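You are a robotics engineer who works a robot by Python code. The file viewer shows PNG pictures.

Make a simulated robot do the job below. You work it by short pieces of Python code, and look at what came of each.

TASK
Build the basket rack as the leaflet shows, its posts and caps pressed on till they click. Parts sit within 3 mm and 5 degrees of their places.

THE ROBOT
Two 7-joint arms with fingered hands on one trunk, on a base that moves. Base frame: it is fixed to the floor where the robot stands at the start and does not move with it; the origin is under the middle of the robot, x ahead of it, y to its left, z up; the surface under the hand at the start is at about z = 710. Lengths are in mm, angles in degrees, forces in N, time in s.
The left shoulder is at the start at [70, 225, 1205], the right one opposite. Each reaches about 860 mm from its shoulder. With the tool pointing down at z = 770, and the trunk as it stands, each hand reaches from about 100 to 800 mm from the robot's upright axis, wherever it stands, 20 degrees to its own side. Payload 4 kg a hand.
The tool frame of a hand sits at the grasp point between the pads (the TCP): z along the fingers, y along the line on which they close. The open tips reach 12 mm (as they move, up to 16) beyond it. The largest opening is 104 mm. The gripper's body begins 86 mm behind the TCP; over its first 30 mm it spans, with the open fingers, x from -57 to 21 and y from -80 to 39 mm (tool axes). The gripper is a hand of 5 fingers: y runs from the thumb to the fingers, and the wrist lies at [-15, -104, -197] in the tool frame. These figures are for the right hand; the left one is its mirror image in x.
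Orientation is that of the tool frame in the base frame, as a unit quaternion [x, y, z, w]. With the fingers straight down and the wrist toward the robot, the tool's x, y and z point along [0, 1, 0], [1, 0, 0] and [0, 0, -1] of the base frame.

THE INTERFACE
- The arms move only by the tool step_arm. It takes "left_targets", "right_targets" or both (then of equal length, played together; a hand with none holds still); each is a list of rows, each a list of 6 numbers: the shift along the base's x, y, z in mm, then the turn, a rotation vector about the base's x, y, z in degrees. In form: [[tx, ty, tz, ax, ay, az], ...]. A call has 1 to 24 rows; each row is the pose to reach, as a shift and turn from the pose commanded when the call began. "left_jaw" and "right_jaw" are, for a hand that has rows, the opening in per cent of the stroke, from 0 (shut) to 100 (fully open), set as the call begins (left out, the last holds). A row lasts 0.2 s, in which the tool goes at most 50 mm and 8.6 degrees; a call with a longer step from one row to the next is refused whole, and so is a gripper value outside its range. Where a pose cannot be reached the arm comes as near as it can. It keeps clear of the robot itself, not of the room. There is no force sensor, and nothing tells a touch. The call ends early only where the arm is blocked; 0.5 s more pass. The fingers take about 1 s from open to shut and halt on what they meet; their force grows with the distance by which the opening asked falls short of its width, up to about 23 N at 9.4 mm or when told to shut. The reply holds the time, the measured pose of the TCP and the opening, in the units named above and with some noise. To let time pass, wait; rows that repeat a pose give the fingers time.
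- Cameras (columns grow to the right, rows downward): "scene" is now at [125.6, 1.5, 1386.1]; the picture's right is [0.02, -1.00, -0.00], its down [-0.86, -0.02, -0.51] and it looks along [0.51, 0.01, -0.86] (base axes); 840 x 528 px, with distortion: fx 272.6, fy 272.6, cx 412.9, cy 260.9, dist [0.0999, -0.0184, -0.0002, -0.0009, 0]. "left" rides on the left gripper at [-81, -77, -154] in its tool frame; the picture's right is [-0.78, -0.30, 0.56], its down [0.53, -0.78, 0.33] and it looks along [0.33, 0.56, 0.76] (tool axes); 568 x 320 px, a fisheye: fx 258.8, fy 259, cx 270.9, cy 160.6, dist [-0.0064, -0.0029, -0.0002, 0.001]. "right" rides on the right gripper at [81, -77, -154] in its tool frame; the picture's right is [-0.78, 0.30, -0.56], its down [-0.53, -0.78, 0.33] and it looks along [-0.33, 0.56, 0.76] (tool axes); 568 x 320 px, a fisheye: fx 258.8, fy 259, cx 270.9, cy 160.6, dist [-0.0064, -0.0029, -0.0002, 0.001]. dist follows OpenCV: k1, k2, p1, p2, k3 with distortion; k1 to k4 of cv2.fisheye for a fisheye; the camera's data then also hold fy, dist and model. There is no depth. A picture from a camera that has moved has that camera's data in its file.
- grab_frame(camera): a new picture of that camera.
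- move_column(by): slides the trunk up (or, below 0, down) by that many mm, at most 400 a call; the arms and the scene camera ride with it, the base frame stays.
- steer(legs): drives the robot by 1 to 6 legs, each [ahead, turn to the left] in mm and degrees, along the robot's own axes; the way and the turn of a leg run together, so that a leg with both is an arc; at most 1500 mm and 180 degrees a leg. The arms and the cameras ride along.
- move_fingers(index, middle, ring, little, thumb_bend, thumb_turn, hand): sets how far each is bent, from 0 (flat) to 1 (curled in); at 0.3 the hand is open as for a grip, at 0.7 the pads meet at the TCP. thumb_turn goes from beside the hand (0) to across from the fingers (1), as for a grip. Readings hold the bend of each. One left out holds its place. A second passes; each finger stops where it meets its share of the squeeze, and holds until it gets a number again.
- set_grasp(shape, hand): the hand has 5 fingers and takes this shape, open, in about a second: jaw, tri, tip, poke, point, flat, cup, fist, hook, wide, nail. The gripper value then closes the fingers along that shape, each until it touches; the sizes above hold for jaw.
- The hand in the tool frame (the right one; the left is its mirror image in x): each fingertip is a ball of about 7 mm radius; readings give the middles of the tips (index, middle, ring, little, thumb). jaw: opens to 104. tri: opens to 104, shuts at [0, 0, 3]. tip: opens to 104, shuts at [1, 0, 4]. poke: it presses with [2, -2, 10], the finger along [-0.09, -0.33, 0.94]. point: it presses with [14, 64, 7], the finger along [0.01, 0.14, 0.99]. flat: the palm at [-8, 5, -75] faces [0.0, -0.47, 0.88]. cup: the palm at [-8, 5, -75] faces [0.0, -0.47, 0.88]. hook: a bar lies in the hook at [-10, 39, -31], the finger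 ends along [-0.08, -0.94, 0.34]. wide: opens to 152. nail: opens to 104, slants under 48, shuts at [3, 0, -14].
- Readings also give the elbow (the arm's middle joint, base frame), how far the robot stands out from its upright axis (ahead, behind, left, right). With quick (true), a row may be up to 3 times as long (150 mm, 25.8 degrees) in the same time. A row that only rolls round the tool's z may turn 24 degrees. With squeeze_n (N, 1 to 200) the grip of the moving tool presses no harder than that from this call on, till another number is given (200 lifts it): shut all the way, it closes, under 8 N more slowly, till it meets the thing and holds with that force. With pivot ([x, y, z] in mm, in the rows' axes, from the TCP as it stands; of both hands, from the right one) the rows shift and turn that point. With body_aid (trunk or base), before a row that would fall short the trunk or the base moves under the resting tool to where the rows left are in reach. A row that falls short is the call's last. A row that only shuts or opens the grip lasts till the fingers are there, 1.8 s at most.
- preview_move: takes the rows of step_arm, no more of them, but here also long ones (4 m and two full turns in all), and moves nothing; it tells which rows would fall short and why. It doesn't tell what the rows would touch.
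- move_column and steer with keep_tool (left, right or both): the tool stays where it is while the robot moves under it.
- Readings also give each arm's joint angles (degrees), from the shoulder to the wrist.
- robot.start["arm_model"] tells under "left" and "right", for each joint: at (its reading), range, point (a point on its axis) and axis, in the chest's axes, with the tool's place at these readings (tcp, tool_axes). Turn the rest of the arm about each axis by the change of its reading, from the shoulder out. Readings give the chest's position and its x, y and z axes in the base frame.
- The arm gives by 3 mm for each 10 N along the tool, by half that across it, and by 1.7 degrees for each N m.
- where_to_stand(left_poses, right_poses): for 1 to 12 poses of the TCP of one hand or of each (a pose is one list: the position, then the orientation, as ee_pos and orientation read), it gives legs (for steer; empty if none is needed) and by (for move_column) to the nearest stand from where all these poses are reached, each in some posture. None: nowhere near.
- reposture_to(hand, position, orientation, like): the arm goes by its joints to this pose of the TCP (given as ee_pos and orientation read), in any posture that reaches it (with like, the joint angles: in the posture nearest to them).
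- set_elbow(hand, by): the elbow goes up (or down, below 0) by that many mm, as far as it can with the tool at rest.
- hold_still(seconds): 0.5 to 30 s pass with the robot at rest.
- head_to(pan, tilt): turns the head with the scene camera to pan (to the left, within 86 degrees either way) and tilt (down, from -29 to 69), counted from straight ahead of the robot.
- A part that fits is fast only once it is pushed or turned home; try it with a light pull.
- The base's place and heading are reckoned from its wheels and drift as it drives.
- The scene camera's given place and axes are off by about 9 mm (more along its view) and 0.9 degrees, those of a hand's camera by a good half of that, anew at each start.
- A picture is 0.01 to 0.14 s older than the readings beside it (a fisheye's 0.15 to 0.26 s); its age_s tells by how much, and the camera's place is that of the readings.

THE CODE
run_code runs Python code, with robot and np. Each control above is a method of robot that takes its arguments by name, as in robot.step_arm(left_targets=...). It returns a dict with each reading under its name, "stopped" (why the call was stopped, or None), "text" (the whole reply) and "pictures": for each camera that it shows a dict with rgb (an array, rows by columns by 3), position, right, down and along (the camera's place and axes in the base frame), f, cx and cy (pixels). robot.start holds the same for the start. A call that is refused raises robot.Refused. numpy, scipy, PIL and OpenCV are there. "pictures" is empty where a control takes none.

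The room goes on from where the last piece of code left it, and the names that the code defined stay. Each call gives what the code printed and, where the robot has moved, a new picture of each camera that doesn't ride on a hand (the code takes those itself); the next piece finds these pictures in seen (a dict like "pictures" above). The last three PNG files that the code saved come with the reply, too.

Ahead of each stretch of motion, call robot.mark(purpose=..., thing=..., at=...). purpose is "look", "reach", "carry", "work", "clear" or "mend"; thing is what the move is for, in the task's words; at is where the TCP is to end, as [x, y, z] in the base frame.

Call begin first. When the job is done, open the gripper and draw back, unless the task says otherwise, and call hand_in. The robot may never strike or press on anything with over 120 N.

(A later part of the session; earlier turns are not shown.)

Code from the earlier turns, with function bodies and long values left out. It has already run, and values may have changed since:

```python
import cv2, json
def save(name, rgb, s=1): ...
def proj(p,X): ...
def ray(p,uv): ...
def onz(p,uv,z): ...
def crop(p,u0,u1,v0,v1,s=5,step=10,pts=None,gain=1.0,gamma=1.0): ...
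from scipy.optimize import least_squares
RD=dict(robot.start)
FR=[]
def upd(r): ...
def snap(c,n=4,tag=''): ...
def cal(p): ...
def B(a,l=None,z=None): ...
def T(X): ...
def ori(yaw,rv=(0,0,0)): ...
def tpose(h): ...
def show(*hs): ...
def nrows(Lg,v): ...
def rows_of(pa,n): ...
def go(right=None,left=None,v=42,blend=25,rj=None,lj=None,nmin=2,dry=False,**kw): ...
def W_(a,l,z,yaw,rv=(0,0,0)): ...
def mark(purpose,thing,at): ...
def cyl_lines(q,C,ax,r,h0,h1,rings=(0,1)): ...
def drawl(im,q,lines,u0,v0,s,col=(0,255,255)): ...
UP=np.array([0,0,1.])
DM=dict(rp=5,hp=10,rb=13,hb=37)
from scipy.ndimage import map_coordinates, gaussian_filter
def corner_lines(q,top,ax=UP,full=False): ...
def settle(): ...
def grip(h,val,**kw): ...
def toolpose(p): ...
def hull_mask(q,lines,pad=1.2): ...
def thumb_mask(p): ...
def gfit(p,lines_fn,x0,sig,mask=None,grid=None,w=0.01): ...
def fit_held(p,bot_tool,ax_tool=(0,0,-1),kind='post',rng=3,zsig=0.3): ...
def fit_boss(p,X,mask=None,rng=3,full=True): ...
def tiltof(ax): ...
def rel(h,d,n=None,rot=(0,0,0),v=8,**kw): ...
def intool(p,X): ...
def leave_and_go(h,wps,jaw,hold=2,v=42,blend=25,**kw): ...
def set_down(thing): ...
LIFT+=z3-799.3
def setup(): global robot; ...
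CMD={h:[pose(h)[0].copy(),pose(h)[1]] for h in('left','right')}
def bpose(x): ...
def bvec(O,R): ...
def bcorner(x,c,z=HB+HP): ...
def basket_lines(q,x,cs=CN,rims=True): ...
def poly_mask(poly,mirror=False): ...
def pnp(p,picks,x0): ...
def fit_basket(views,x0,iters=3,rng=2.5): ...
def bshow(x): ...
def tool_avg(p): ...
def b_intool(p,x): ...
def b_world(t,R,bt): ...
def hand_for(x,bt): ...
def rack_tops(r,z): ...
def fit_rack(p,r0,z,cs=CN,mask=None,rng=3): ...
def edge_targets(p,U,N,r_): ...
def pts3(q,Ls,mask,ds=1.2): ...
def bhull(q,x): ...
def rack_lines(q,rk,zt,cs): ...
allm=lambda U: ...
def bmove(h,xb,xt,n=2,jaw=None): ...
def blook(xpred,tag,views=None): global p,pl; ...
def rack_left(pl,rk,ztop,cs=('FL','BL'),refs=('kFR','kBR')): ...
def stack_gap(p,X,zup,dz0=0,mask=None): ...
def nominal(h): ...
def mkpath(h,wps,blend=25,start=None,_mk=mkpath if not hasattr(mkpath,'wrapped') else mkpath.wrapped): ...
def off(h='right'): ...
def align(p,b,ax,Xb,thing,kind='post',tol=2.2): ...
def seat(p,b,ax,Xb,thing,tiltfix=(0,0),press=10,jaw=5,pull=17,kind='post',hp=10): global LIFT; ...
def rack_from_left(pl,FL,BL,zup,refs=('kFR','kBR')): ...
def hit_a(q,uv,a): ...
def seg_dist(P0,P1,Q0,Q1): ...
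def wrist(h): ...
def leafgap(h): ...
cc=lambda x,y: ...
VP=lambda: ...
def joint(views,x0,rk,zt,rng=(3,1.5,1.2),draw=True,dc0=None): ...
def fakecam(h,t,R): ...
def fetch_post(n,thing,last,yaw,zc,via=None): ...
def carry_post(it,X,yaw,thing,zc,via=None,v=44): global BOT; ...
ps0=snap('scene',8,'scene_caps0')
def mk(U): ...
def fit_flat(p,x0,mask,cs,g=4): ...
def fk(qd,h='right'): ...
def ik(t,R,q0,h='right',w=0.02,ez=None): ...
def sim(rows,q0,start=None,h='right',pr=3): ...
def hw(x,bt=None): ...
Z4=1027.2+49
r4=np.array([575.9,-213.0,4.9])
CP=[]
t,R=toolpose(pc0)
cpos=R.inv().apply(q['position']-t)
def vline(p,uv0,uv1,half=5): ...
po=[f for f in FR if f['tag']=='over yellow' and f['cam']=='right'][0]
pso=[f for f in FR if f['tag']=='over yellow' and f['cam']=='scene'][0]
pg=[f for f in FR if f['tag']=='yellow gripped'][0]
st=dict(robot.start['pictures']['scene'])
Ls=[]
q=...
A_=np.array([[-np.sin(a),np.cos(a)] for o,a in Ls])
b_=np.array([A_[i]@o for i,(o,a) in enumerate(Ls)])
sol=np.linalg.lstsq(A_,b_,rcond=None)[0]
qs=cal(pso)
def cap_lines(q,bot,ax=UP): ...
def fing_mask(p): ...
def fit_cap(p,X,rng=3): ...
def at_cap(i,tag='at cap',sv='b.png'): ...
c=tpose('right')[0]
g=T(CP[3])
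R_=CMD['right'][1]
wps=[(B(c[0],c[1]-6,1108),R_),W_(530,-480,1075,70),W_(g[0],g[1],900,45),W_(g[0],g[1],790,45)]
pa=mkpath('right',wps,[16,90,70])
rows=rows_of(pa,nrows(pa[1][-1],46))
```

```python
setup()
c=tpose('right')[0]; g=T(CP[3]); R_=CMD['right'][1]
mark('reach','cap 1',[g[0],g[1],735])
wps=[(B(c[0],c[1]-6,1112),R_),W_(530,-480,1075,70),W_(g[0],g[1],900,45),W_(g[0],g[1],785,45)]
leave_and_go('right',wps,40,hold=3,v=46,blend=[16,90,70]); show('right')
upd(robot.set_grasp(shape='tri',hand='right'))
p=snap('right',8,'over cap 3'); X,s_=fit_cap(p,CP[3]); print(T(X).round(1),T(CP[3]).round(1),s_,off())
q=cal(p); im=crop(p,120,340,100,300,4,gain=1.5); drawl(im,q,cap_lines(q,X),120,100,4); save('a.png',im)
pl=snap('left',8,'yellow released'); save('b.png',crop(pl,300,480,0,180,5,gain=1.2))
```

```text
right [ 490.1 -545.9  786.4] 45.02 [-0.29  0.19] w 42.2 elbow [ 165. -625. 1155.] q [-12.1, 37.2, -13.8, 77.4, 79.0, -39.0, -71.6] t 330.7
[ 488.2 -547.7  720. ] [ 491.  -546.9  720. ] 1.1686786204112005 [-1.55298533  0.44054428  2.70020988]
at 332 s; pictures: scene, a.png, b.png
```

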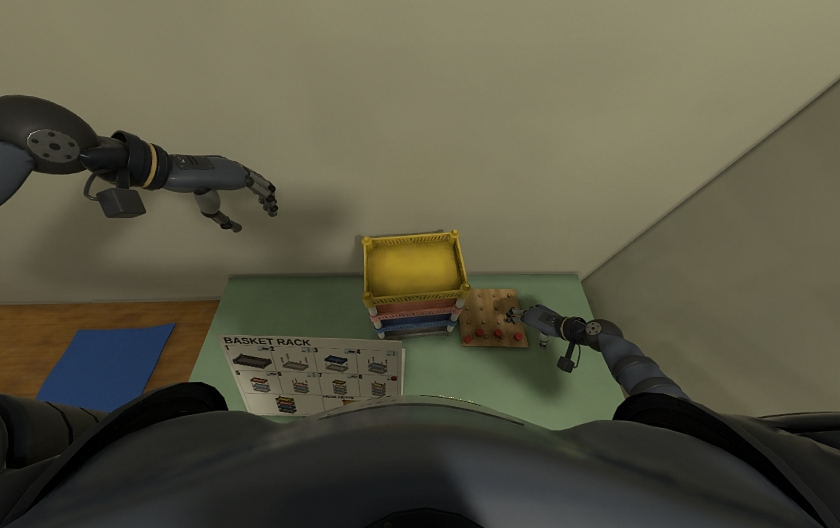

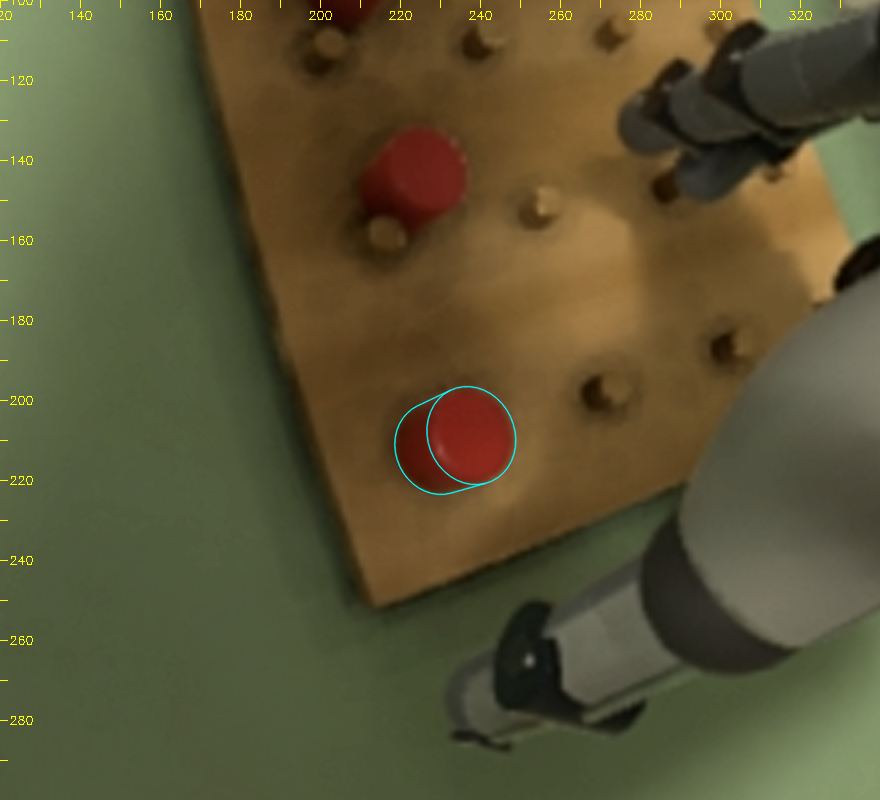

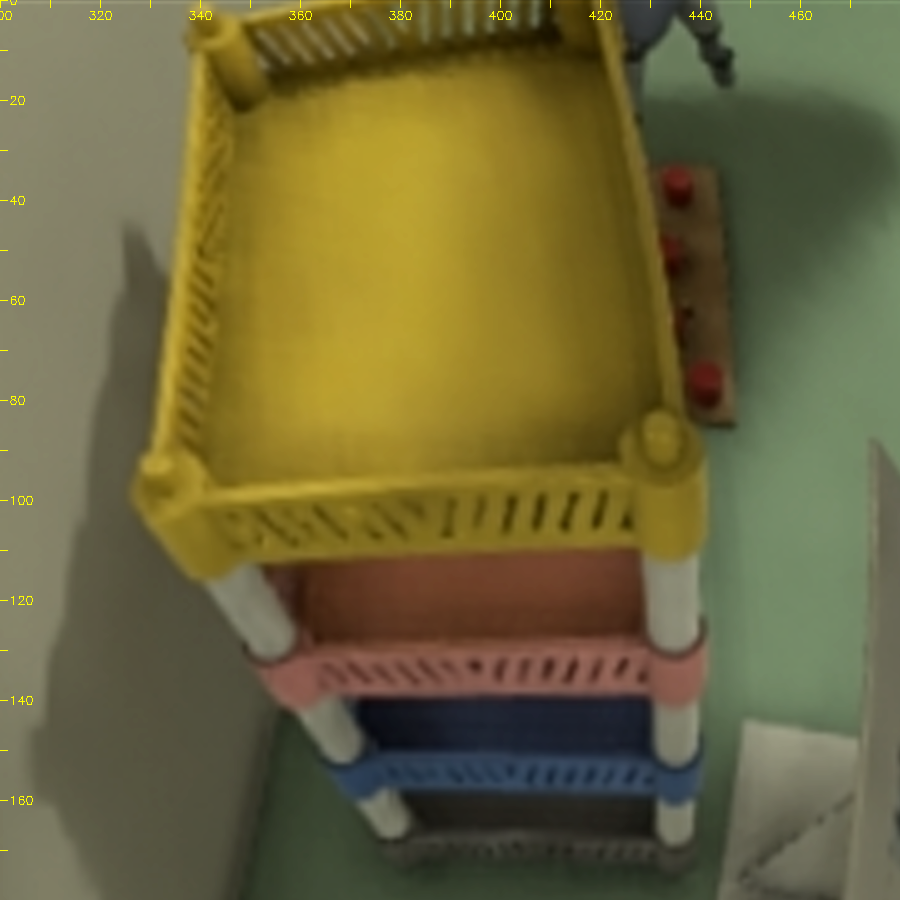

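```python
setup()
CP[3]=B(489.3,-547.3,720); g=T(CP[3])
go(right=[W_(g[0]-.2,g[1]-.2,734.5,45)],v=16,rj=36,nmin=5)
p,X,it=at_cap(3); print(RD['right_fingertips'],off())
```

```text
right [ 487.4 -545.7  733.7] 44.9 [ 0.29 -0.19] w 37.7 elbow [ 190. -594. 1132.] q [-7.1, 30.6, -14.0, 62.6, 84.5, -37.7, -86.7] t 334.3
3 [ 488.9 -546.4  720. ] pred [ 489.3 -547.3  720. ] foot in tool [-0.74  0.   13.5 ] score 0.96
[[8.7, 27.0, 3.3], [-8.4, 25.7, 4.0], [-25.6, -6.9, -55.5], [-36.8, -8.0, -62.1], [0.0, -27.3, 3.7]] [-1.71093267  1.84921693 -0.79979012]
at 334 s; pictures: scene, b.png
```

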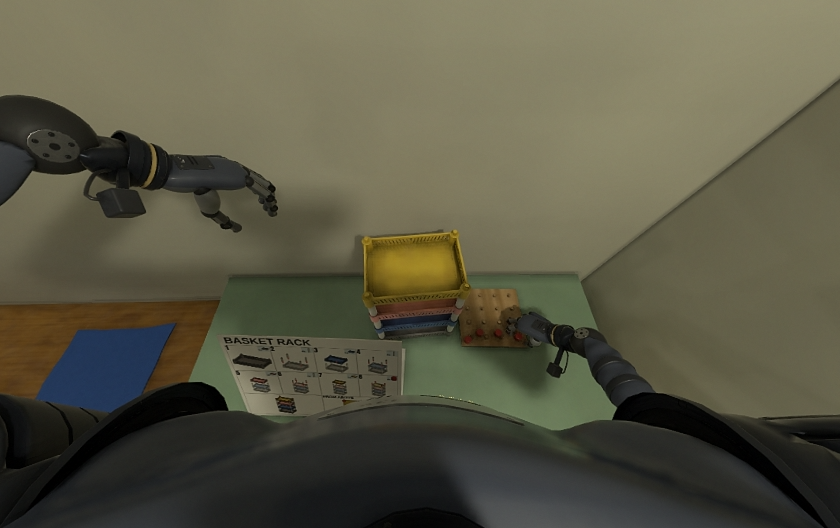

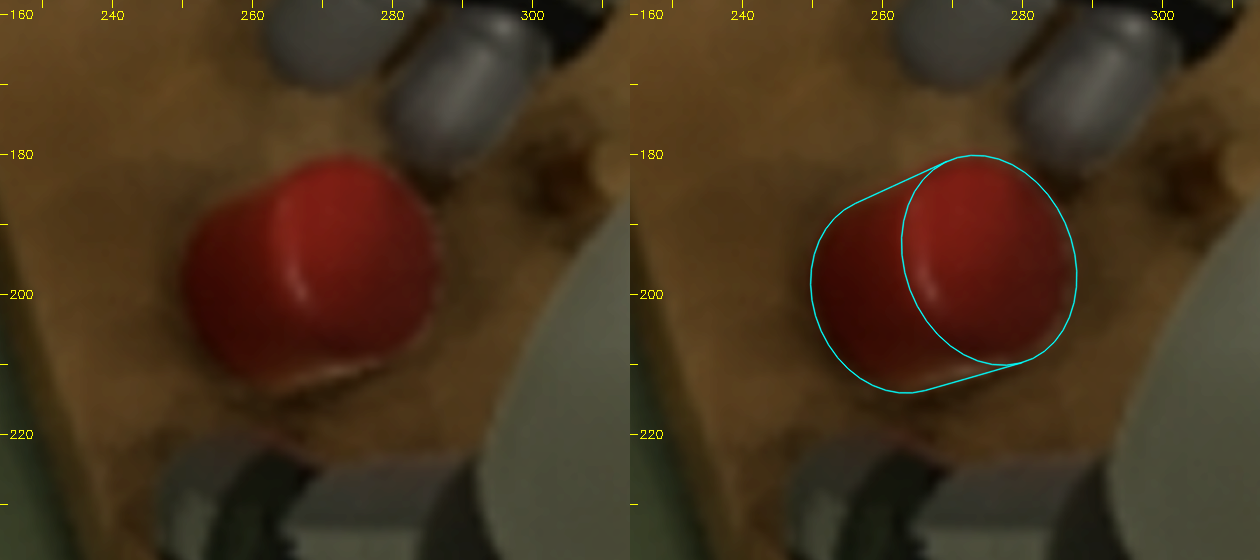

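```python
setup()
DM['rc']=10.6
def fit_heldcap(p,bt,zsig=0.5,tsig=3,rng=2):
    q=cal(p); t,R=toolpose(p); a0=T(R.apply([0,0,-1])); c0=T(t+R.apply(bt))+a0*10.5
    def un(x):
        v=a0+np.r_[np.radians(x[3:5]),0]; v/=np.linalg.norm(v); return B(x[:3]-v*10.5),B(v)
    x,s_=gfit(p,lambda x:cap_lines(q,*un(x)),np.r_[c0,0,0],[3,3,zsig,tsig,tsig],thumb_mask(p),grid=((0,1),rng,0.5))
    return (*un(x),s_)
def look_cap(bt,X,tag='',zsig=0.4,save_as='a.png',kind='cap',boss=True):
    p=snap('right',8,tag); q=cal(p)
    b,ax,s1=fit_heldcap(p,bt,zsig); hm=hull_mask(q,cap_lines(q,b,ax)); tm=thumb_mask(p)
    im=crop(p,215,315,160,240,7,gain=1.5); raw=im.copy(); drawl(im,q,cap_lines(q,b,ax),215,160,7)
    print(tag,'foot',T(b).round(2),'in tool',intool(p,b).round(2),'tilt',tiltof(ax).round(1),'%.2f'%s1); Xb=X
    if boss:
        Xb,s2=fit_boss(p,X,lambda U:hm(U)&tm(U),rng=4); drawl(im,q,corner_lines(q,Xb,full=True),215,160,7,(255,0,255))
        print('  boss',T(Xb).round(2),'foot-peg top',T(b-Xb).round(2),'%.2f'%s2)
    if save_as: save(save_as,np.hstack([raw,im]))
    return p,b,ax,Xb
grip('right',12); settle(); show('right'); print(RD['right_fingertips'])
p,b,ax,_=look_cap(it,None,'cap gripped',boss=False); BOT=intool(p,b)
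```

```text
right [ 487.5 -545.7  733.7] 44.9 [ 0.29 -0.19] w 18.3 elbow [ 190. -594. 1132.] q [-7.1, 30.6, -14.0, 62.6, 84.5, -37.7, -86.7] t 335.9
[[7.9, 15.3, 3.8], [-8.2, 15.4, 3.5], [-24.1, -7.1, -64.6], [-36.9, -7.7, -69.2], [0.6, -12.4, 1.7]]
cap gripped foot [ 489.99 -545.43  719.89] in tool [-0.82  1.57 13.62] tilt [1.6 2.2] 1.03
at 336 s; pictures: scene, a.png
```

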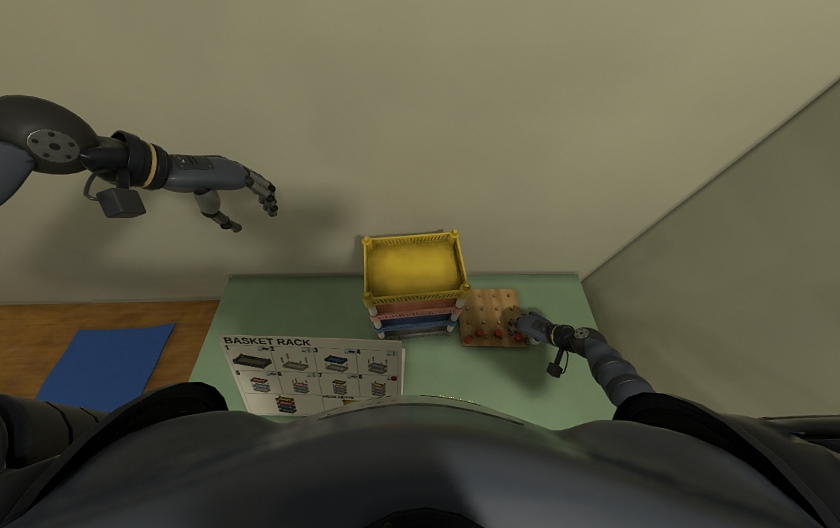

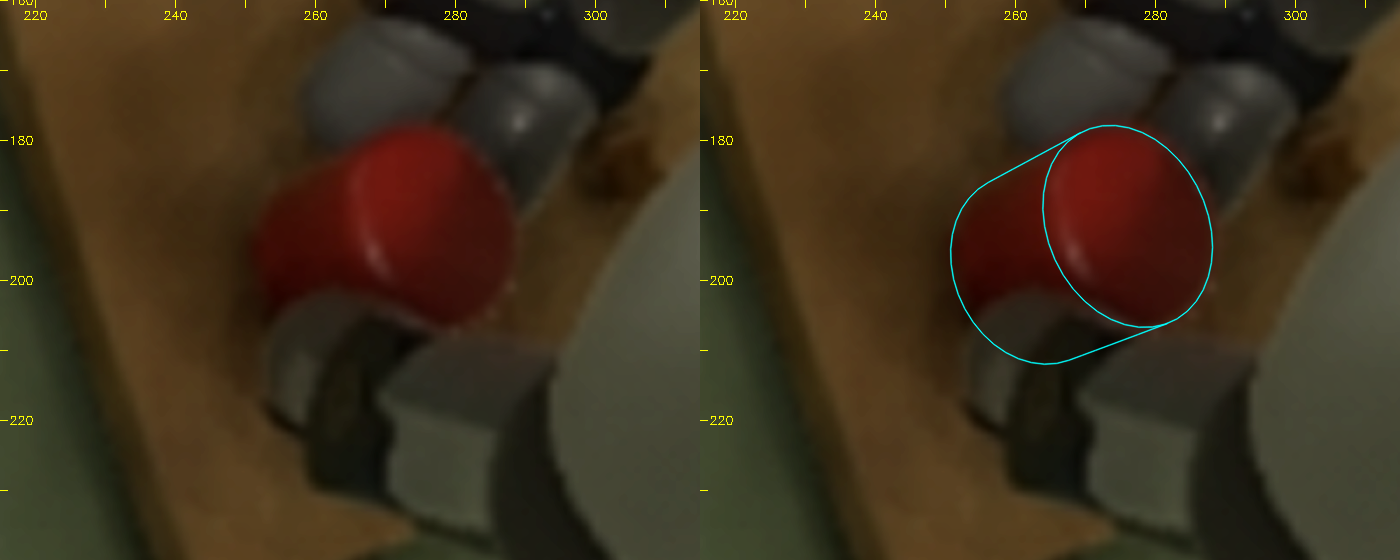

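```python
setup()
pl=snap('left',8,'before cap 1'); r4=rack_left(pl,r4,Z4,refs=())
def carry_cap(X,yaw0,yaw,thing,first=None,v=46):
    c=tpose('right')[0]; Rt=ori(yaw); g=T(X-Rt.apply([BOT[0],BOT[1],0])); zh=T(X)[2]+BOT[2]+7; zc=1128
    d=np.r_[c[:2]-g[:2],0]; d/=np.linalg.norm(d)
    wps=(first or [])+[W_(*(T(first[-1][0])[:2] if first else c[:2]),zc,yaw0),W_(g[0]+6*d[0],g[1]+6*d[1],zh+18,yaw),W_(g[0],g[1],zh,yaw)]
    mark('carry',thing,[g[0],g[1],zh])
    go(right=wps,blend=[25]*len(first or [])+[min(80,0.6*np.linalg.norm(c[:2]-g[:2])),16],v=v); settle(); show('right')
    return look_cap(BOT,X,'hover '+thing)
p,b,ax,Xb=carry_cap(rack_tops(r4,Z4)['BL'],45,55,'cap 1')
pl=snap('left',8,'cap 1 hover'); save('b.png',crop(pl,290,400,40,130,8,gain=1.3))
```

```text
rack by left cam [ 576.   -213.82    4.79] 1.00
right [ 638.5  -99.6 1095. ] 55.33 [-0.1   0.05] w 16.3 elbow [ 439. -443. 1180.] q [41.6, 2.9, -54.2, 94.0, 34.6, -77.3, 5.2] t 341.2
hover cap 1 foot [ 641.49  -99.   1081.  ] in tool [-2.04  0.91 13.75] tilt [1.6 2.5] 1.46
  boss [ 637.81  -97.86 1076.2 ] foot-peg top [ 3.68 -1.14  4.8 ] 0.86
at 341 s; pictures: scene, a.png, b.png
```

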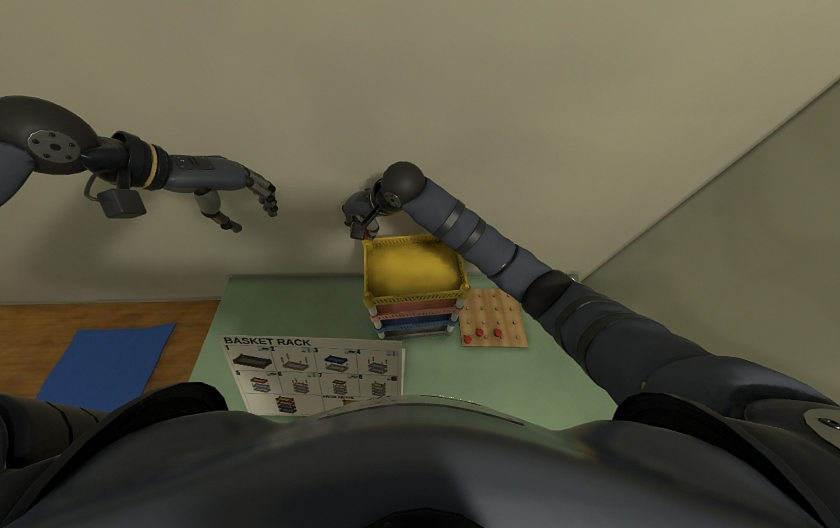

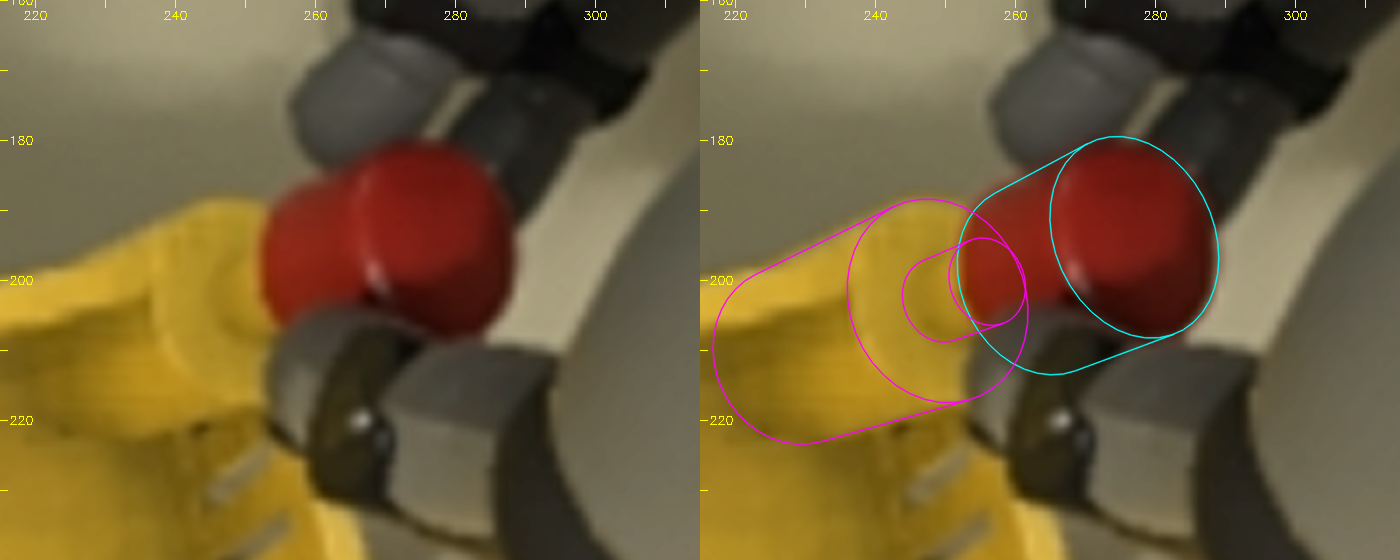

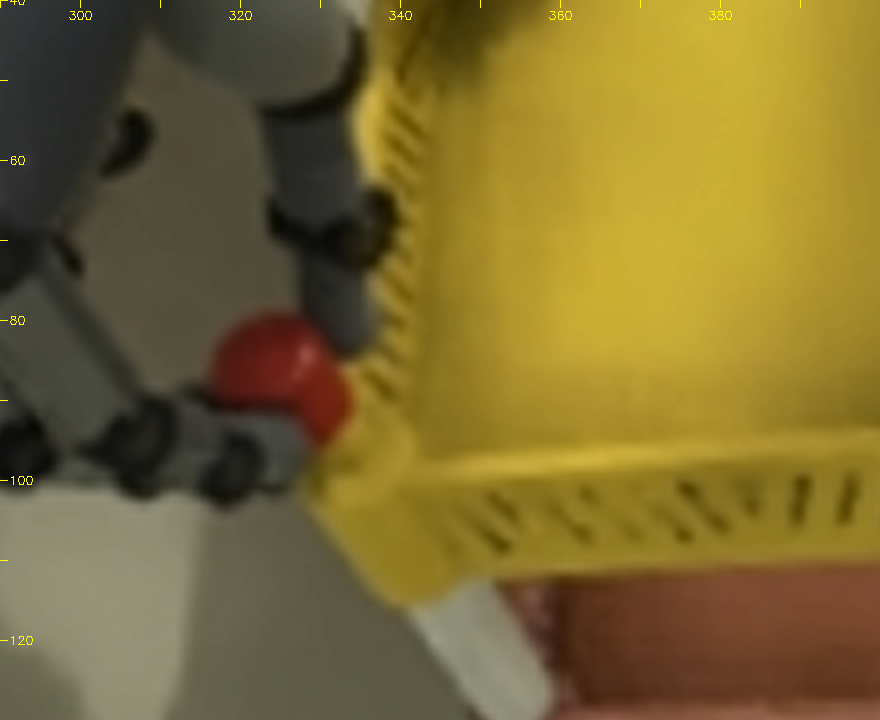

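```python
setup()
def redmask(p,pad=2):
    im=p['rgb'].astype(float); m=((im[...,0]>1.9*im[...,1])&(im[...,0]>45)).astype(np.uint8); m=cv2.dilate(m,np.ones((2*pad+1,2*pad+1),np.uint8))
    return lambda U:m[np.clip(U[:,1].round().astype(int),0,m.shape[0]-1),np.clip(U[:,0].round().astype(int),0,m.shape[1]-1)]>0
def two_view(p,b,ax,Xb,pl,Xl,sv='b.png',vis=None):
    q=cal(pl); rm=redmask(pl,1)
    x,s1=gfit(pl,lambda x:cap_lines(q,np.r_[x,b[2]],ax),(b+Xl-Xb)[:2],[8,8],vis,grid=((0,1),4,0.6)); bl=np.r_[x,b[2]]
    hm=hull_mask(q,cap_lines(q,bl,ax)); Bl,s2=fit_boss(pl,Xl,hm,rng=2)
    A=[];y=[]
    for pp,c,Bk in((p,b,Xb),(pl,bl,Bl)):
        d=c-cal(pp)['position']; d/=np.linalg.norm(d); P=np.eye(3)-np.outer(d,d); A.append(P); y.append(P@(c-Bk))
    D=np.linalg.lstsq(np.vstack(A),np.concatenate(y),rcond=None)[0]
    print('left: cap',T(bl).round(1),'boss',T(Bl).round(1),'rel',T(bl-Bl).round(1),'%.2f %.2f'%(s1,s2),' both:',T(D).round(2),'res',(np.vstack(A)@D-np.concatenate(y)).round(1))
    u,v=proj(q,Xl).round().astype(int); im=crop(pl,u-30,u+30,v-28,v+28,10,gain=1.3); raw=im.copy(); drawl(im,q,cap_lines(q,bl,ax),u-30,v-28,10); drawl(im,q,corner_lines(q,Bl,full=True),u-30,v-28,10,(255,0,255)); save(sv,np.hstack([raw,im]))
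    return D
D=two_view(p,b,ax,Xb,pl,rack_tops(r4,Z4)['BL'],vis=lambda U:U[:,1]<90.5+np.maximum(0,U[:,0]-327)*1.2); print(off())
```

```text
left: cap [ 644.  -100.1 1081. ] boss [ 639.7 -100.  1076.2] rel [ 4.3 -0.2  4.8] 1.22 0.79  both: [ 4.86 -0.96  3.44] res [ 0.2  0.   0.1 -0.2 -0.  -0.1]
[ 0.31221352  1.30344823 -1.82079012]
at 341 s; pictures: b.png
```

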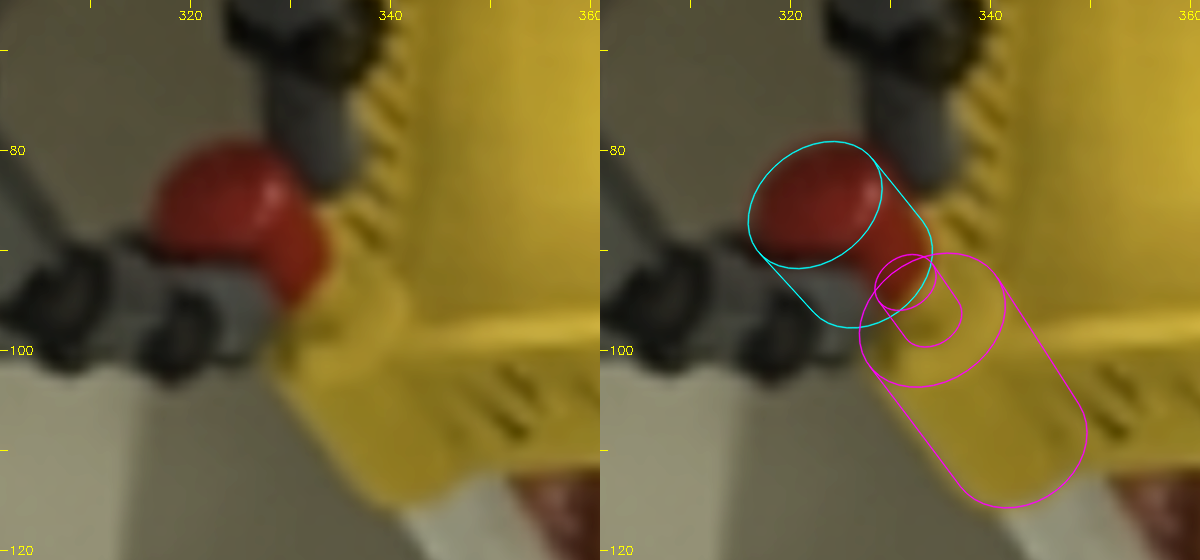

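```python
setup()
BOT=intool(p,b)
e=np.array([-4.1,1.0,0]); e[:2]+=0.6*off()[:2]; mark('carry','cap 1',tpose('right')[0]+e)
rel('right',e,n=2); settle(); show('right')
p,b,ax,Xb=look_cap(BOT,Xb,'aligned cap 1'); pl=snap('left',8,'cap 1 aligned')
D=two_view(p,b,ax,Xb,pl,rack_tops(r4,Z4)['BL'],vis=lambda U:U[:,1]<91+np.maximum(0,U[:,0]-330)*1.2); print(off())
```

```text
right [ 635.1  -97.8 1096.3] 55.33 [-0.1   0.05] w 16.5 elbow [ 439. -441. 1181.] q [41.3, 2.8, -54.5, 94.7, 34.2, -77.7, 5.8] t 342.6
aligned cap 1 foot [ 636.98  -98.81 1081.37] in tool [-2.03  0.99 13.85] tilt [1.6 2. ] 1.44
  boss [ 637.99  -99.06 1076.2 ] foot-peg top [-1.    0.25  5.17] 0.80
left: cap [ 639.1  -98.3 1081.4] boss [ 640.6  -99.9 1076.2] rel [-1.5  1.6  5.2] 1.16 0.79  both: [-0.37  0.47  3.73] res [-0.3 -0.1 -0.2  0.3  0.1  0.2]
[ 0.86743519  1.34514833 -0.52079012]
at 343 s; pictures: scene, a.png, b.png
```

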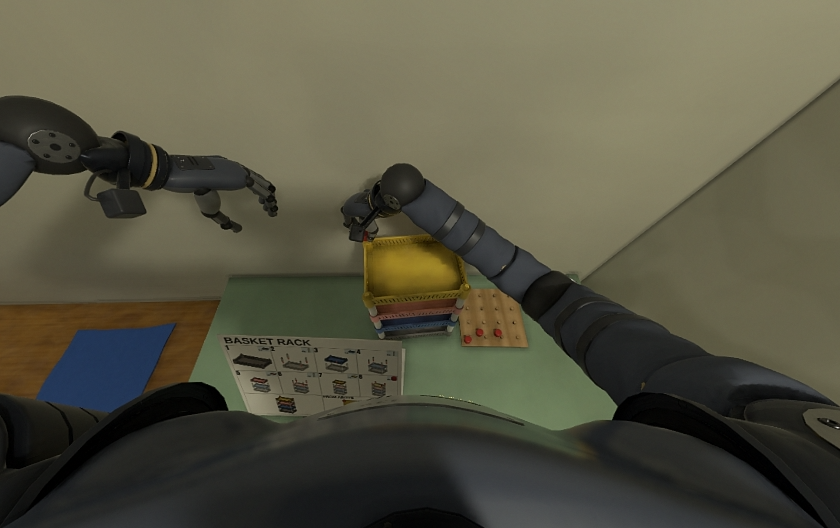

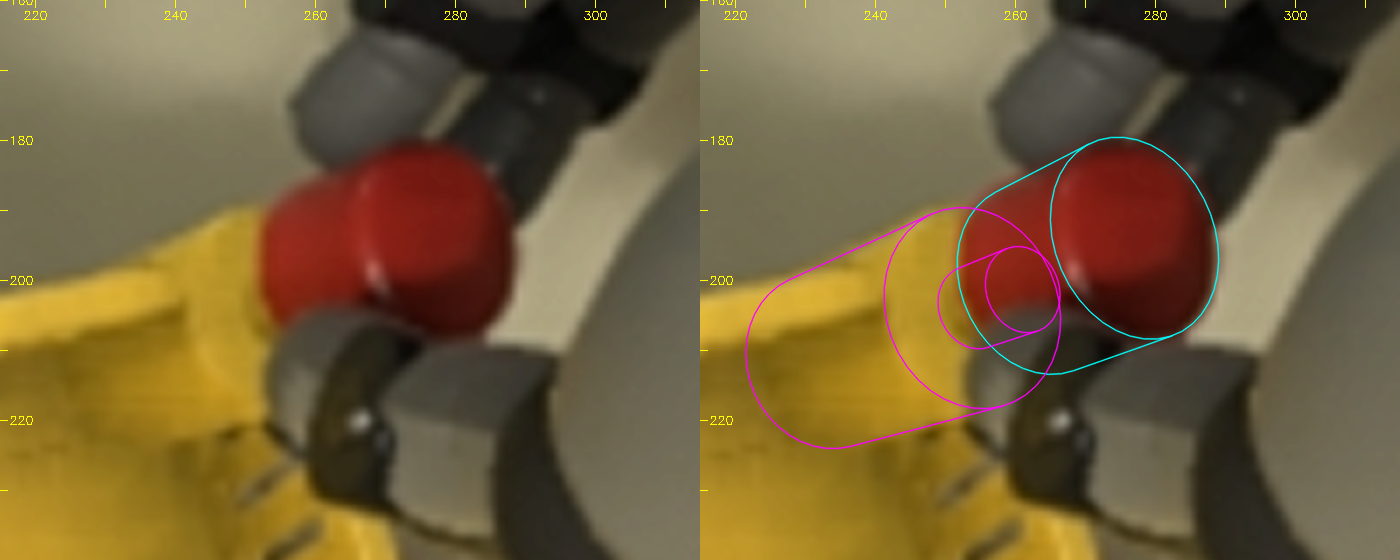

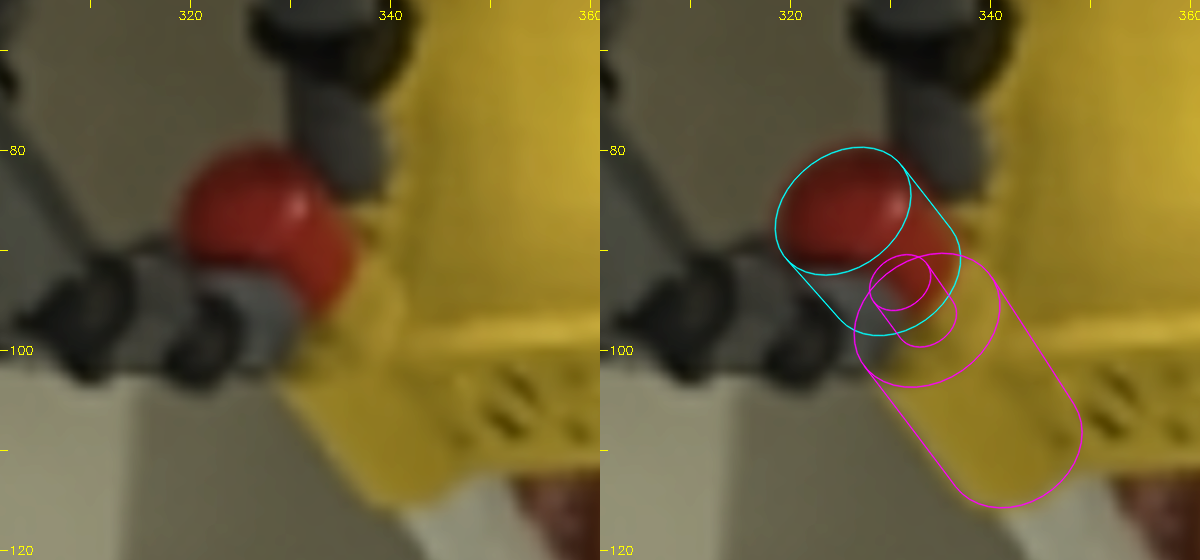

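```python
setup()
def cap_gap(p,bt,Xb,lift,sv='a.png'):
    q=cal(p); b,ax,s1=fit_heldcap(p,bt,zsig=1.0,rng=2); hm=hull_mask(q,cap_lines(q,b,ax)); tm=thumb_mask(p)
    # boss on the cap's axis, height free
    f=lambda x:corner_lines(q,np.array([x[0],x[1],x[2]]),full=True)
    best=None
    for dz in (0,-2,-4,-6):
        x,s_=gfit(p,f,np.r_[b[:2],b[2]+10.5+dz],[0.4,0.4,8],lambda U:hm(U)&tm(U))
        if best is None or s_>best[1]: best=(x,s_)
    x,s2=best; print('cap foot',T(b).round(1),'in tool',intool(p,b).round(2),'tilt',tiltof(ax).round(1),'%.2f'%s1,'| boss top',T(x-[0,0,10.5]).round(1),'gap %.2f'%(b[2]-x[2]+10.5),'%.2f'%s2)
    im=crop(p,215,315,160,240,7,gain=1.5); raw=im.copy(); drawl(im,q,cap_lines(q,b,ax),215,160,7); drawl(im,q,f(x),215,160,7,(255,0,255)); save(sv,np.hstack([raw,im]))
def seat_cap(p,b,Xb,thing,e=None,press=10,jaw=8):
    global LIFT
    t,R=toolpose(p); bt=intool(p,b); e=T(Xb-b) if e is None else np.array(e,float); dz=e[2]-10.3; e[:2]+=0.6*off()[:2]
    z_seat=tpose('right')[0][2]+dz
    mark('work',thing,T(t)+[e[0],e[1],dz])
    robot.step_arm(right_targets=[list(np.r_[B(e[0],e[1],z),0,0,0].round(3)) for z in (min(-1,e[2]*.4),e[2]-1,dz*.5+e[2]*.5-1,dz)])
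    z1=tpose('right')[0][2]; print('lowered: above seat by %.1f'%(z1-z_seat),'off',off().round(1))
    if z1-z_seat>5: return False
    robot.step_arm(right_targets=[[0,0,0,0,0,0]]+[[0,0,-press*k/4,0,0,0] for k in(1,2,3,4)],right_jaw=jaw)
    z2=tpose('right')[0][2]; print('pressed: above seat by %.1f'%(z2-z_seat),'w',RD['right_gripper_width'],'off',off().round(1))
    pp=snap('right',4,'cap pressed'); pq=snap('left',4,'cap pressed')
    rel('right',[0,0,off()[2]+6],n=3); settle(); z3=tpose('right')[0][2]; LIFT=z3-z2
    pr_=snap('right',8,'pull cap'); pl_=snap('left',8,'pull cap'); print('lift %.1f'%LIFT,'off',off().round(1))
    cap_gap(pr_,bt,Xb,LIFT)
    u,v=proj(cal(pl_),Xb).round().astype(int); u=int(np.clip(u,40,520)); v=int(np.clip(v,30,280))
    save('b.png',np.hstack([crop(pp,215,315,160,240,6,gain=1.5),crop(pq,u-30,u+30,v-25,v+35,8,gain=1.3),crop(pl_,u-30,u+30,v-25,v+35,8,gain=1.3)])); return True
seat_cap(p,b,Xb,'cap 1',e=[0.6,-0.4,-4.4]); show('right')
```

```text
lowered: above seat by 0.8 off [0.1 0.6 0.3]
pressed: above seat by -2.3 w 16.0 off [-0.3  2.1  7.2]
lift 5.1 off [-0.1  2.1 -0.9]
cap foot [ 638.4  -98.9 1069.4] in tool [-3.02  1.06 14.44] tilt [0.8 2.6] 1.39 | boss top [ 638.5  -98.8 1071.3] gap -1.91 0.93
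right [ 635.3  -96.7 1084.4] 55.33 [-0.1   0.05] w 15.0 elbow [ 432. -444. 1175.] q [40.4, 3.0, -54.9, 93.6, 33.6, -75.9, 5.2] t 346.8
at 347 s; pictures: scene, a.png, b.png
```

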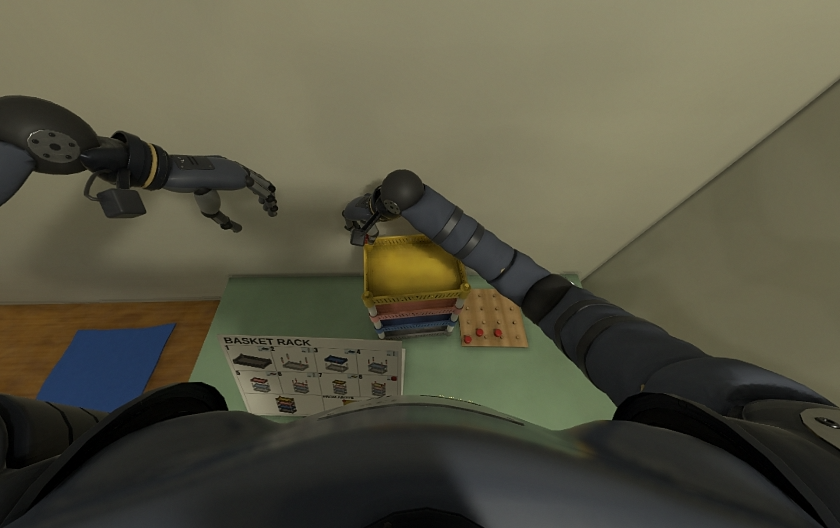

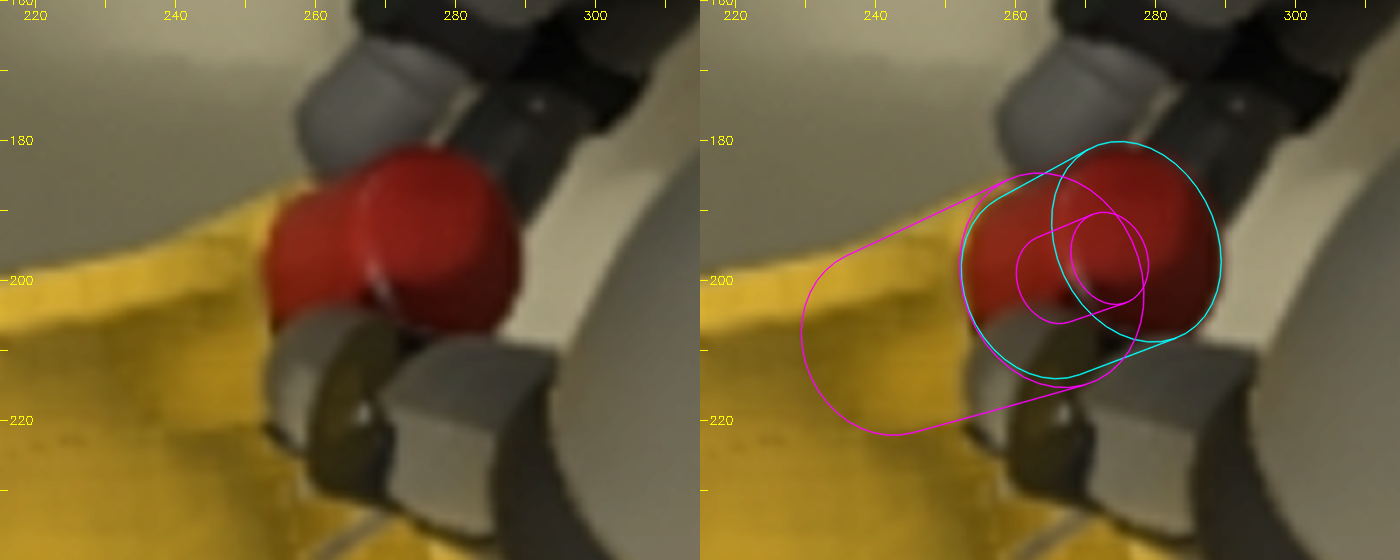

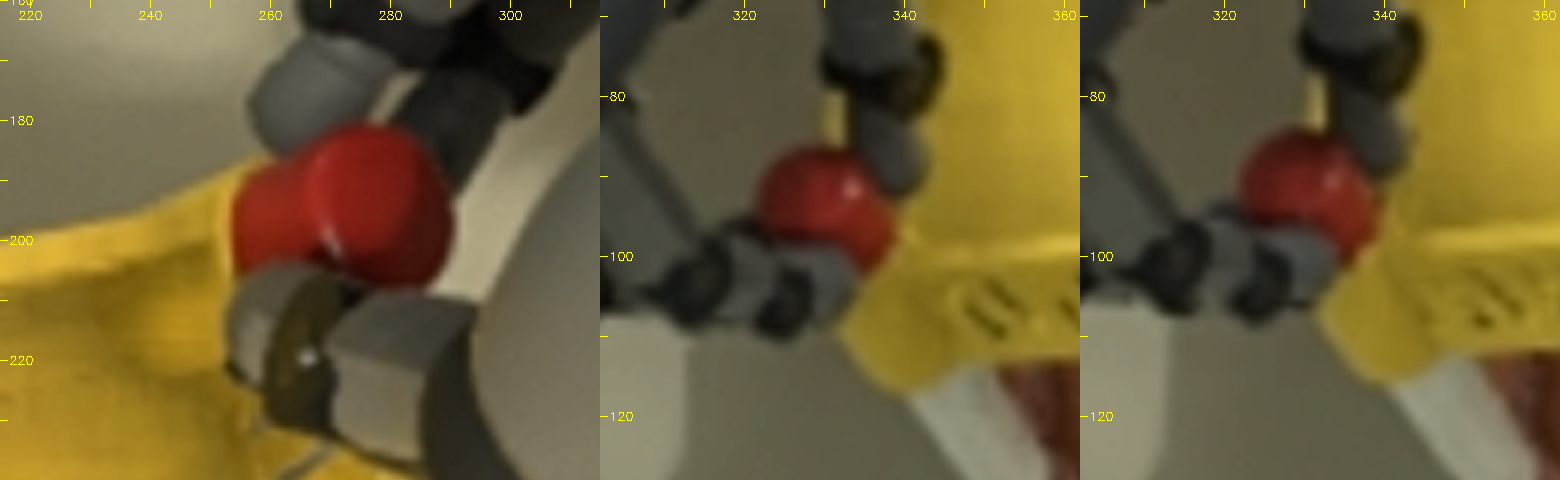

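```python
setup()
def last(tag,cam): return [f for f in FR if f['tag']==tag and f['cam']==cam][-1]
def shift_of(pa,pb,box,m=None):
    u0,u1,v0,v1=box; V,U=np.mgrid[v0:v1,u0:u1]; U=U.ravel().astype(float); V=V.ravel().astype(float)
    if m is not None: k=m(np.c_[U,V]); U,V=U[k],V[k]
    A=[gaussian_filter(pa['rgb'][...,c].astype(float),0.7) for c in range(3)]; Bm=[gaussian_filter(pb['rgb'][...,c].astype(float),0.7) for c in range(3)]
    a=np.array([map_coordinates(x,[V,U],order=1) for x in A])
    def f(s):
        b=np.array([map_coordinates(x,[V+s[1],U+s[0]],order=3) for x in Bm]); return (a*s[2]-b).ravel()
    return least_squares(f,[0.01,0.01,1],diff_step=None,loss='soft_l1',f_scale=5,x_scale=[1,1,.1]).x[:2].round(2)
pa,pb=last('cap pressed','right'),last('pull cap','right'); la,lb=last('cap pressed','left'),last('pull cap','left')
print('right: cap',shift_of(pa,pb,(250,292,180,202),redmask(pa,2)),'rim+boss',shift_of(pa,pb,(205,249,185,235)))
print('per mm down',proj(cal(pa),Xb-[0,0,11])-proj(cal(pa),Xb-[0,0,10]),proj(cal(la),Xb-[0,0,11])-proj(cal(la),Xb-[0,0,10]))
print('left: cap',shift_of(la,lb,(319,342,84,98),redmask(la,2)),'boss',shift_of(la,lb,(330,360,106,118)),'pink corner',shift_of(la,lb,(345,365,125,143)),'FL',shift_of(la,lb,(420,445,80,115)))
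save('a.png',np.vstack([np.hstack([crop(pa,215,295,175,235,9,gain=1.5),crop(pb,215,295,175,235,9,gain=1.5)]),np.hstack([crop(la,305,385,80,140,9,gain=1.3),crop(lb,305,385,80,140,9,gain=1.3)])]))
```

```text
right: cap [-0.79  0.19] rim+boss [ 0.26 -0.35]
per mm down [-0.72160753  0.27229579] [0.24479503 0.34035272]
left: cap [ 0.48 -1.73] boss [ 0.58 -1.25] pink corner [ 0.92 -0.4 ] FL [ 0.98 -0.94]
at 347 s; pictures: a.png
```

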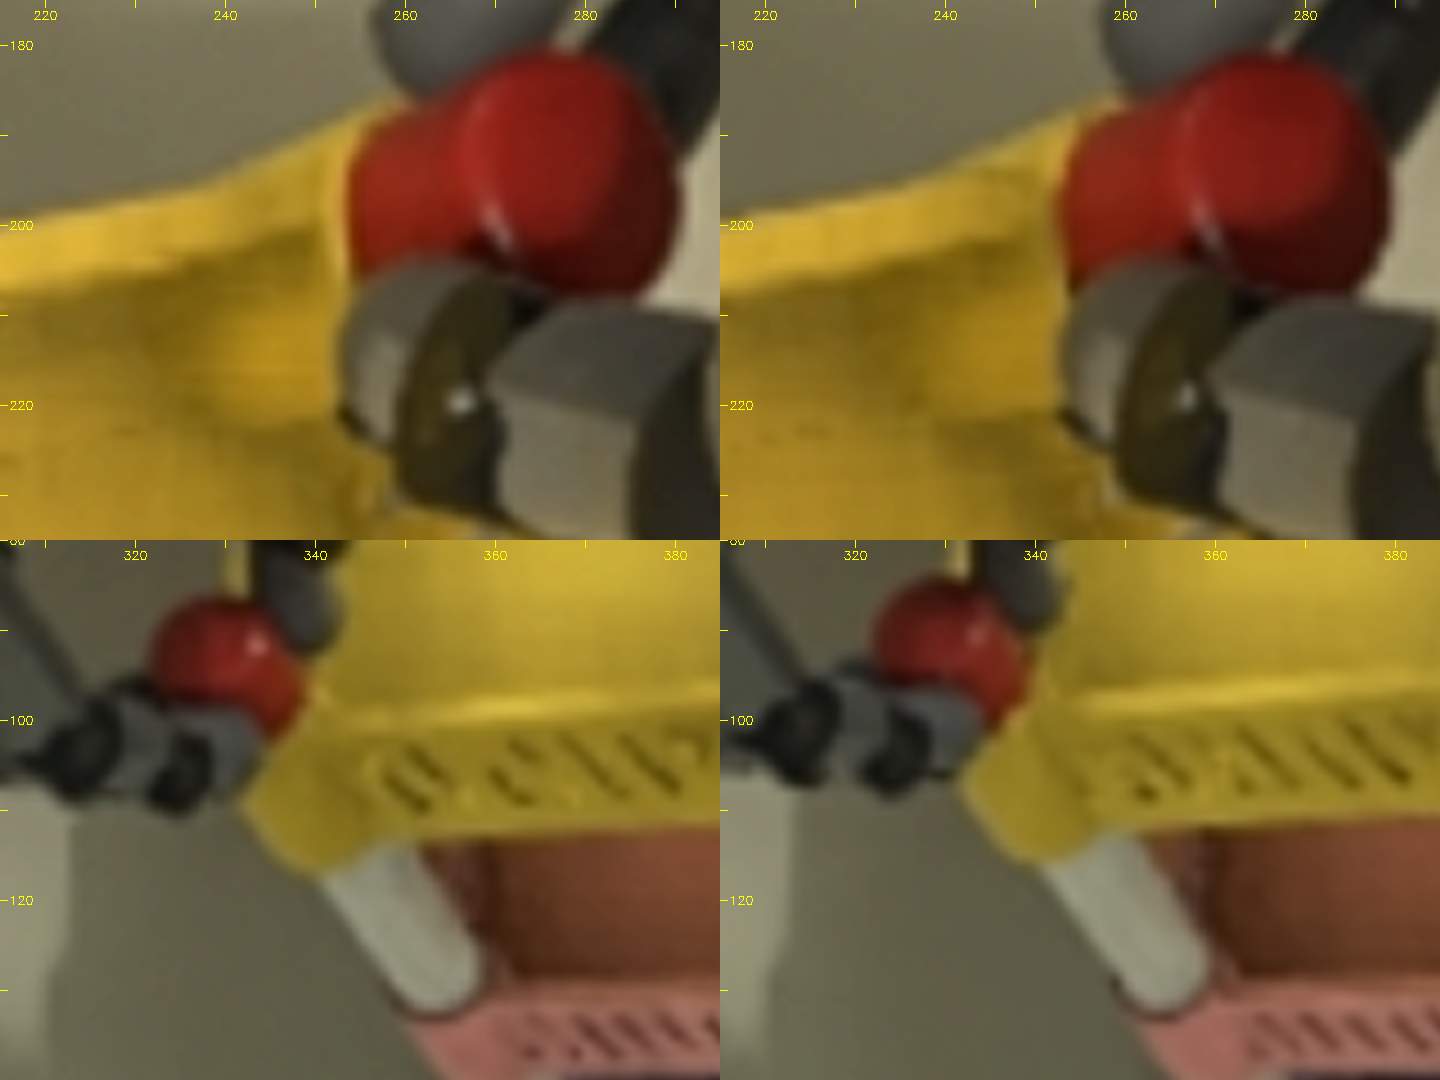

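```python
setup()
import matplotlib
```

```text
Traceback (most recent call last):
  File "code133", line 2, in <module>
    import matplotlib
ModuleNotFoundError: No module named 'matplotlib'
at 347 s; pictures: none, as the robot has not moved
```

```python
setup()
def ring_prof(p,foot,r0,angs=(-25,25),span=(-7,3)):
    """colour along the radius in the plane of the foot, on the side facing the camera"""
    q=cal(p); d=q['position']-foot; a0=np.arctan2(d[1],d[0]); rs=np.arange(r0-2,r0+6.01,0.5); out=[]
    for r in rs:
        th=a0+np.radians(np.linspace(*angs,9)); U=proj(q,foot+r*np.c_[np.cos(th),np.sin(th),0*th])
        out.append([map_coordinates(p['rgb'][...,c].astype(float),[U[:,1],U[:,0]],order=3).mean() for c in range(3)])
    return rs,np.array(out)
for nm,pp in (('pressed',pa),('pulled',pb)):
    b_,ax_,s1=fit_heldcap(pp,BOT,zsig=1.0); rs,o=ring_prof(pp,b_,10.6,angs=(-60,-15)); print(nm,intool(pp,b_).round(2)); print(np.c_[rs,o.round(0)].T)
ph=last('aligned cap 1','right'); rs,o=ring_prof(ph,Xb-[0,0,10.5],10.6,angs=(-60,-15)); print('bare boss'); print(np.c_[rs,o.round(0)].T)
pp=FR[123]; b_,ax_,s1=fit_held(pp,np.array([-0.3,0.8,48.4]),zsig=1); rs,o=ring_prof(pp,b_,9,angs=(-20,40)); print('post 12'); print(np.c_[rs,o.round(0)].T)
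pp=FR[86]; b_,ax_,s1=fit_held(pp,np.array([-0.3,0.8,48.4]),zsig=1); rs,o=ring_prof(pp,b_,9,angs=(-20,40)); print('post 8'); print(np.c_[rs,o.round(0)].T)
```

```text
pressed [-3.36  1.37 14.  ]
[[  8.6   9.1   9.6  10.1  10.6  11.1  11.6  12.1  12.6  13.1  13.6  14.1  14.6  15.1  15.6  16.1  16.6]
 [ 91.   89.   89.   96.  113.  126.  131.  129.  123.  116.  111.  108.  106.  104.  103.  101.   99. ]
 [ 27.   28.   33.   47.   71.   91.  101.  102.   99.   94.   90.   89.   88.   87.   87.   86.   85. ]
 [ 12.    9.    7.   12.   24.   34.   37.   35.   31.   28.   28.   31.   33.   35.   37.   38.   39. ]]
pulled [-2.96  0.99 14.34]
[[  8.6   9.1   9.6  10.1  10.6  11.1  11.6  12.1  12.6  13.1  13.6  14.1  14.6  15.1  15.6  16.1  16.6]
 [ 84.   83.   83.   89.   98.  107.  111.  111.  109.  106.  104.  102.  101.   99.   98.   96.   94. ]
 [ 26.   28.   33.   45.   61.   76.   85.   89.   88.   86.   85.   84.   83.   83.   82.   82.   80. ]
 [ 11.    9.    9.   13.   20.   26.   29.   29.   27.   26.   27.   29.   30.   32.   34.   35.   36. ]]
bare boss
[[  8.6   9.1   9.6  10.1  10.6  11.1  11.6  12.1  12.6  13.1  13.6  14.1  14.6  15.1  15.6  16.1  16.6]
 [123.  124.  125.  126.  126.  125.  123.  121.  119.  116.  114.  111.  109.  108.  107.  105.  103. ]
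 [ 99.  100.  101.  102.  102.  101.  100.   98.   96.   95.   93.   92.   91.   91.   90.   89.   88. ]
 [ 27.   27.   28.   29.   29.   29.   28.   28.   29.   30.   31.   33.   35.   37.   39.   40.   41. ]]
post 12
[[  7.    7.5   8.    8.5   9.    9.5  10.   10.5  11.   11.5  12.   12.5  13.   13.5  14.   14.5  15. ]
 [116.  117.  117.  115.  111.  108.  107.  109.  114.  119.  122.  121.  120.  118.  117.  117.  116. ]
 [107.  105.  101.   93.   84.   75.   69.   69.   72.   76.   77.   76.   74.   73.   73.   73.   73. ]
 [ 89.   88.   84.   78.   70.   63.   58.   58.   61.   64.   65.   64.   62.   60.   60.   59.   59. ]]
post 8
[[  7.    7.5   8.    8.5   9.    9.5  10.   10.5  11.   11.5  12.   12.5  13.   13.5  14.   14.5  15. ]
 [119.  117.  112.  100.   82.   64.   52.   48.   50.   52.   54.   53.   51.   50.   49.   50.   50. ]
 [114.  113.  110.  101.   86.   71.   62.   61.   64.   67.   69.   69.   67.   66.   65.   65.   65. ]
 [ 97.   99.  100.   97.   88.   79.   76.   78.   84.   89.   91.   90.   88.   87.   86.   85.   85. ]]
at 347 s; pictures: none, as the robot has not moved
```

```python
setup()
def fetch_cap(i,thing,last_,yaw0,yaw,via=None,zc=1122,jaw=36,pre=None,blend=None):
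    set_down(last_); c=tpose('right')[0]; g=T(CP[i]); mark('reach',thing,[g[0],g[1],735])
    top=pre[0] if pre else (g[0],g[1])
    wps=[W_(c[0],c[1],zc,yaw0)]+([W_(*via)] if via else [])+[W_(top[0],top[1],zc-12,yaw)]+([W_(*pre[0],pre[1],yaw),W_(g[0],g[1],pre[2],yaw)] if pre else [])+[W_(g[0],g[1],735,yaw)]
    leave_and_go('right',wps,jaw,v=46,blend=blend or [14]+([50] if via else [])+[85]+([35,14] if pre else []))
    return at_cap(i)
CP[2]=B(502.6,-486.0,720)
p,X,it=fetch_cap(2,'cap 2','cap 1',55,100); print(off())
pl=snap('left',8,'cap 1 on'); save('a.png',crop(pl,300,460,60,180,7,gain=1.3))
```

```text
right [ 501.5 -484.3  734. ] 99.55 [-0.17 -0.44] w 37.3 elbow [ 304. -576. 1139.] q [15.7, 28.1, -37.4, 46.2, 84.0, -63.4, -120.4] t 353.6
2 [ 502.  -485.9  720. ] pred [ 502.6 -486.   720. ] foot in tool [-0.35 -0.97 12.96] score 0.91
[-1.14770378  1.74039498 -0.99979012]
at 354 s; pictures: scene, b.png, a.png
```

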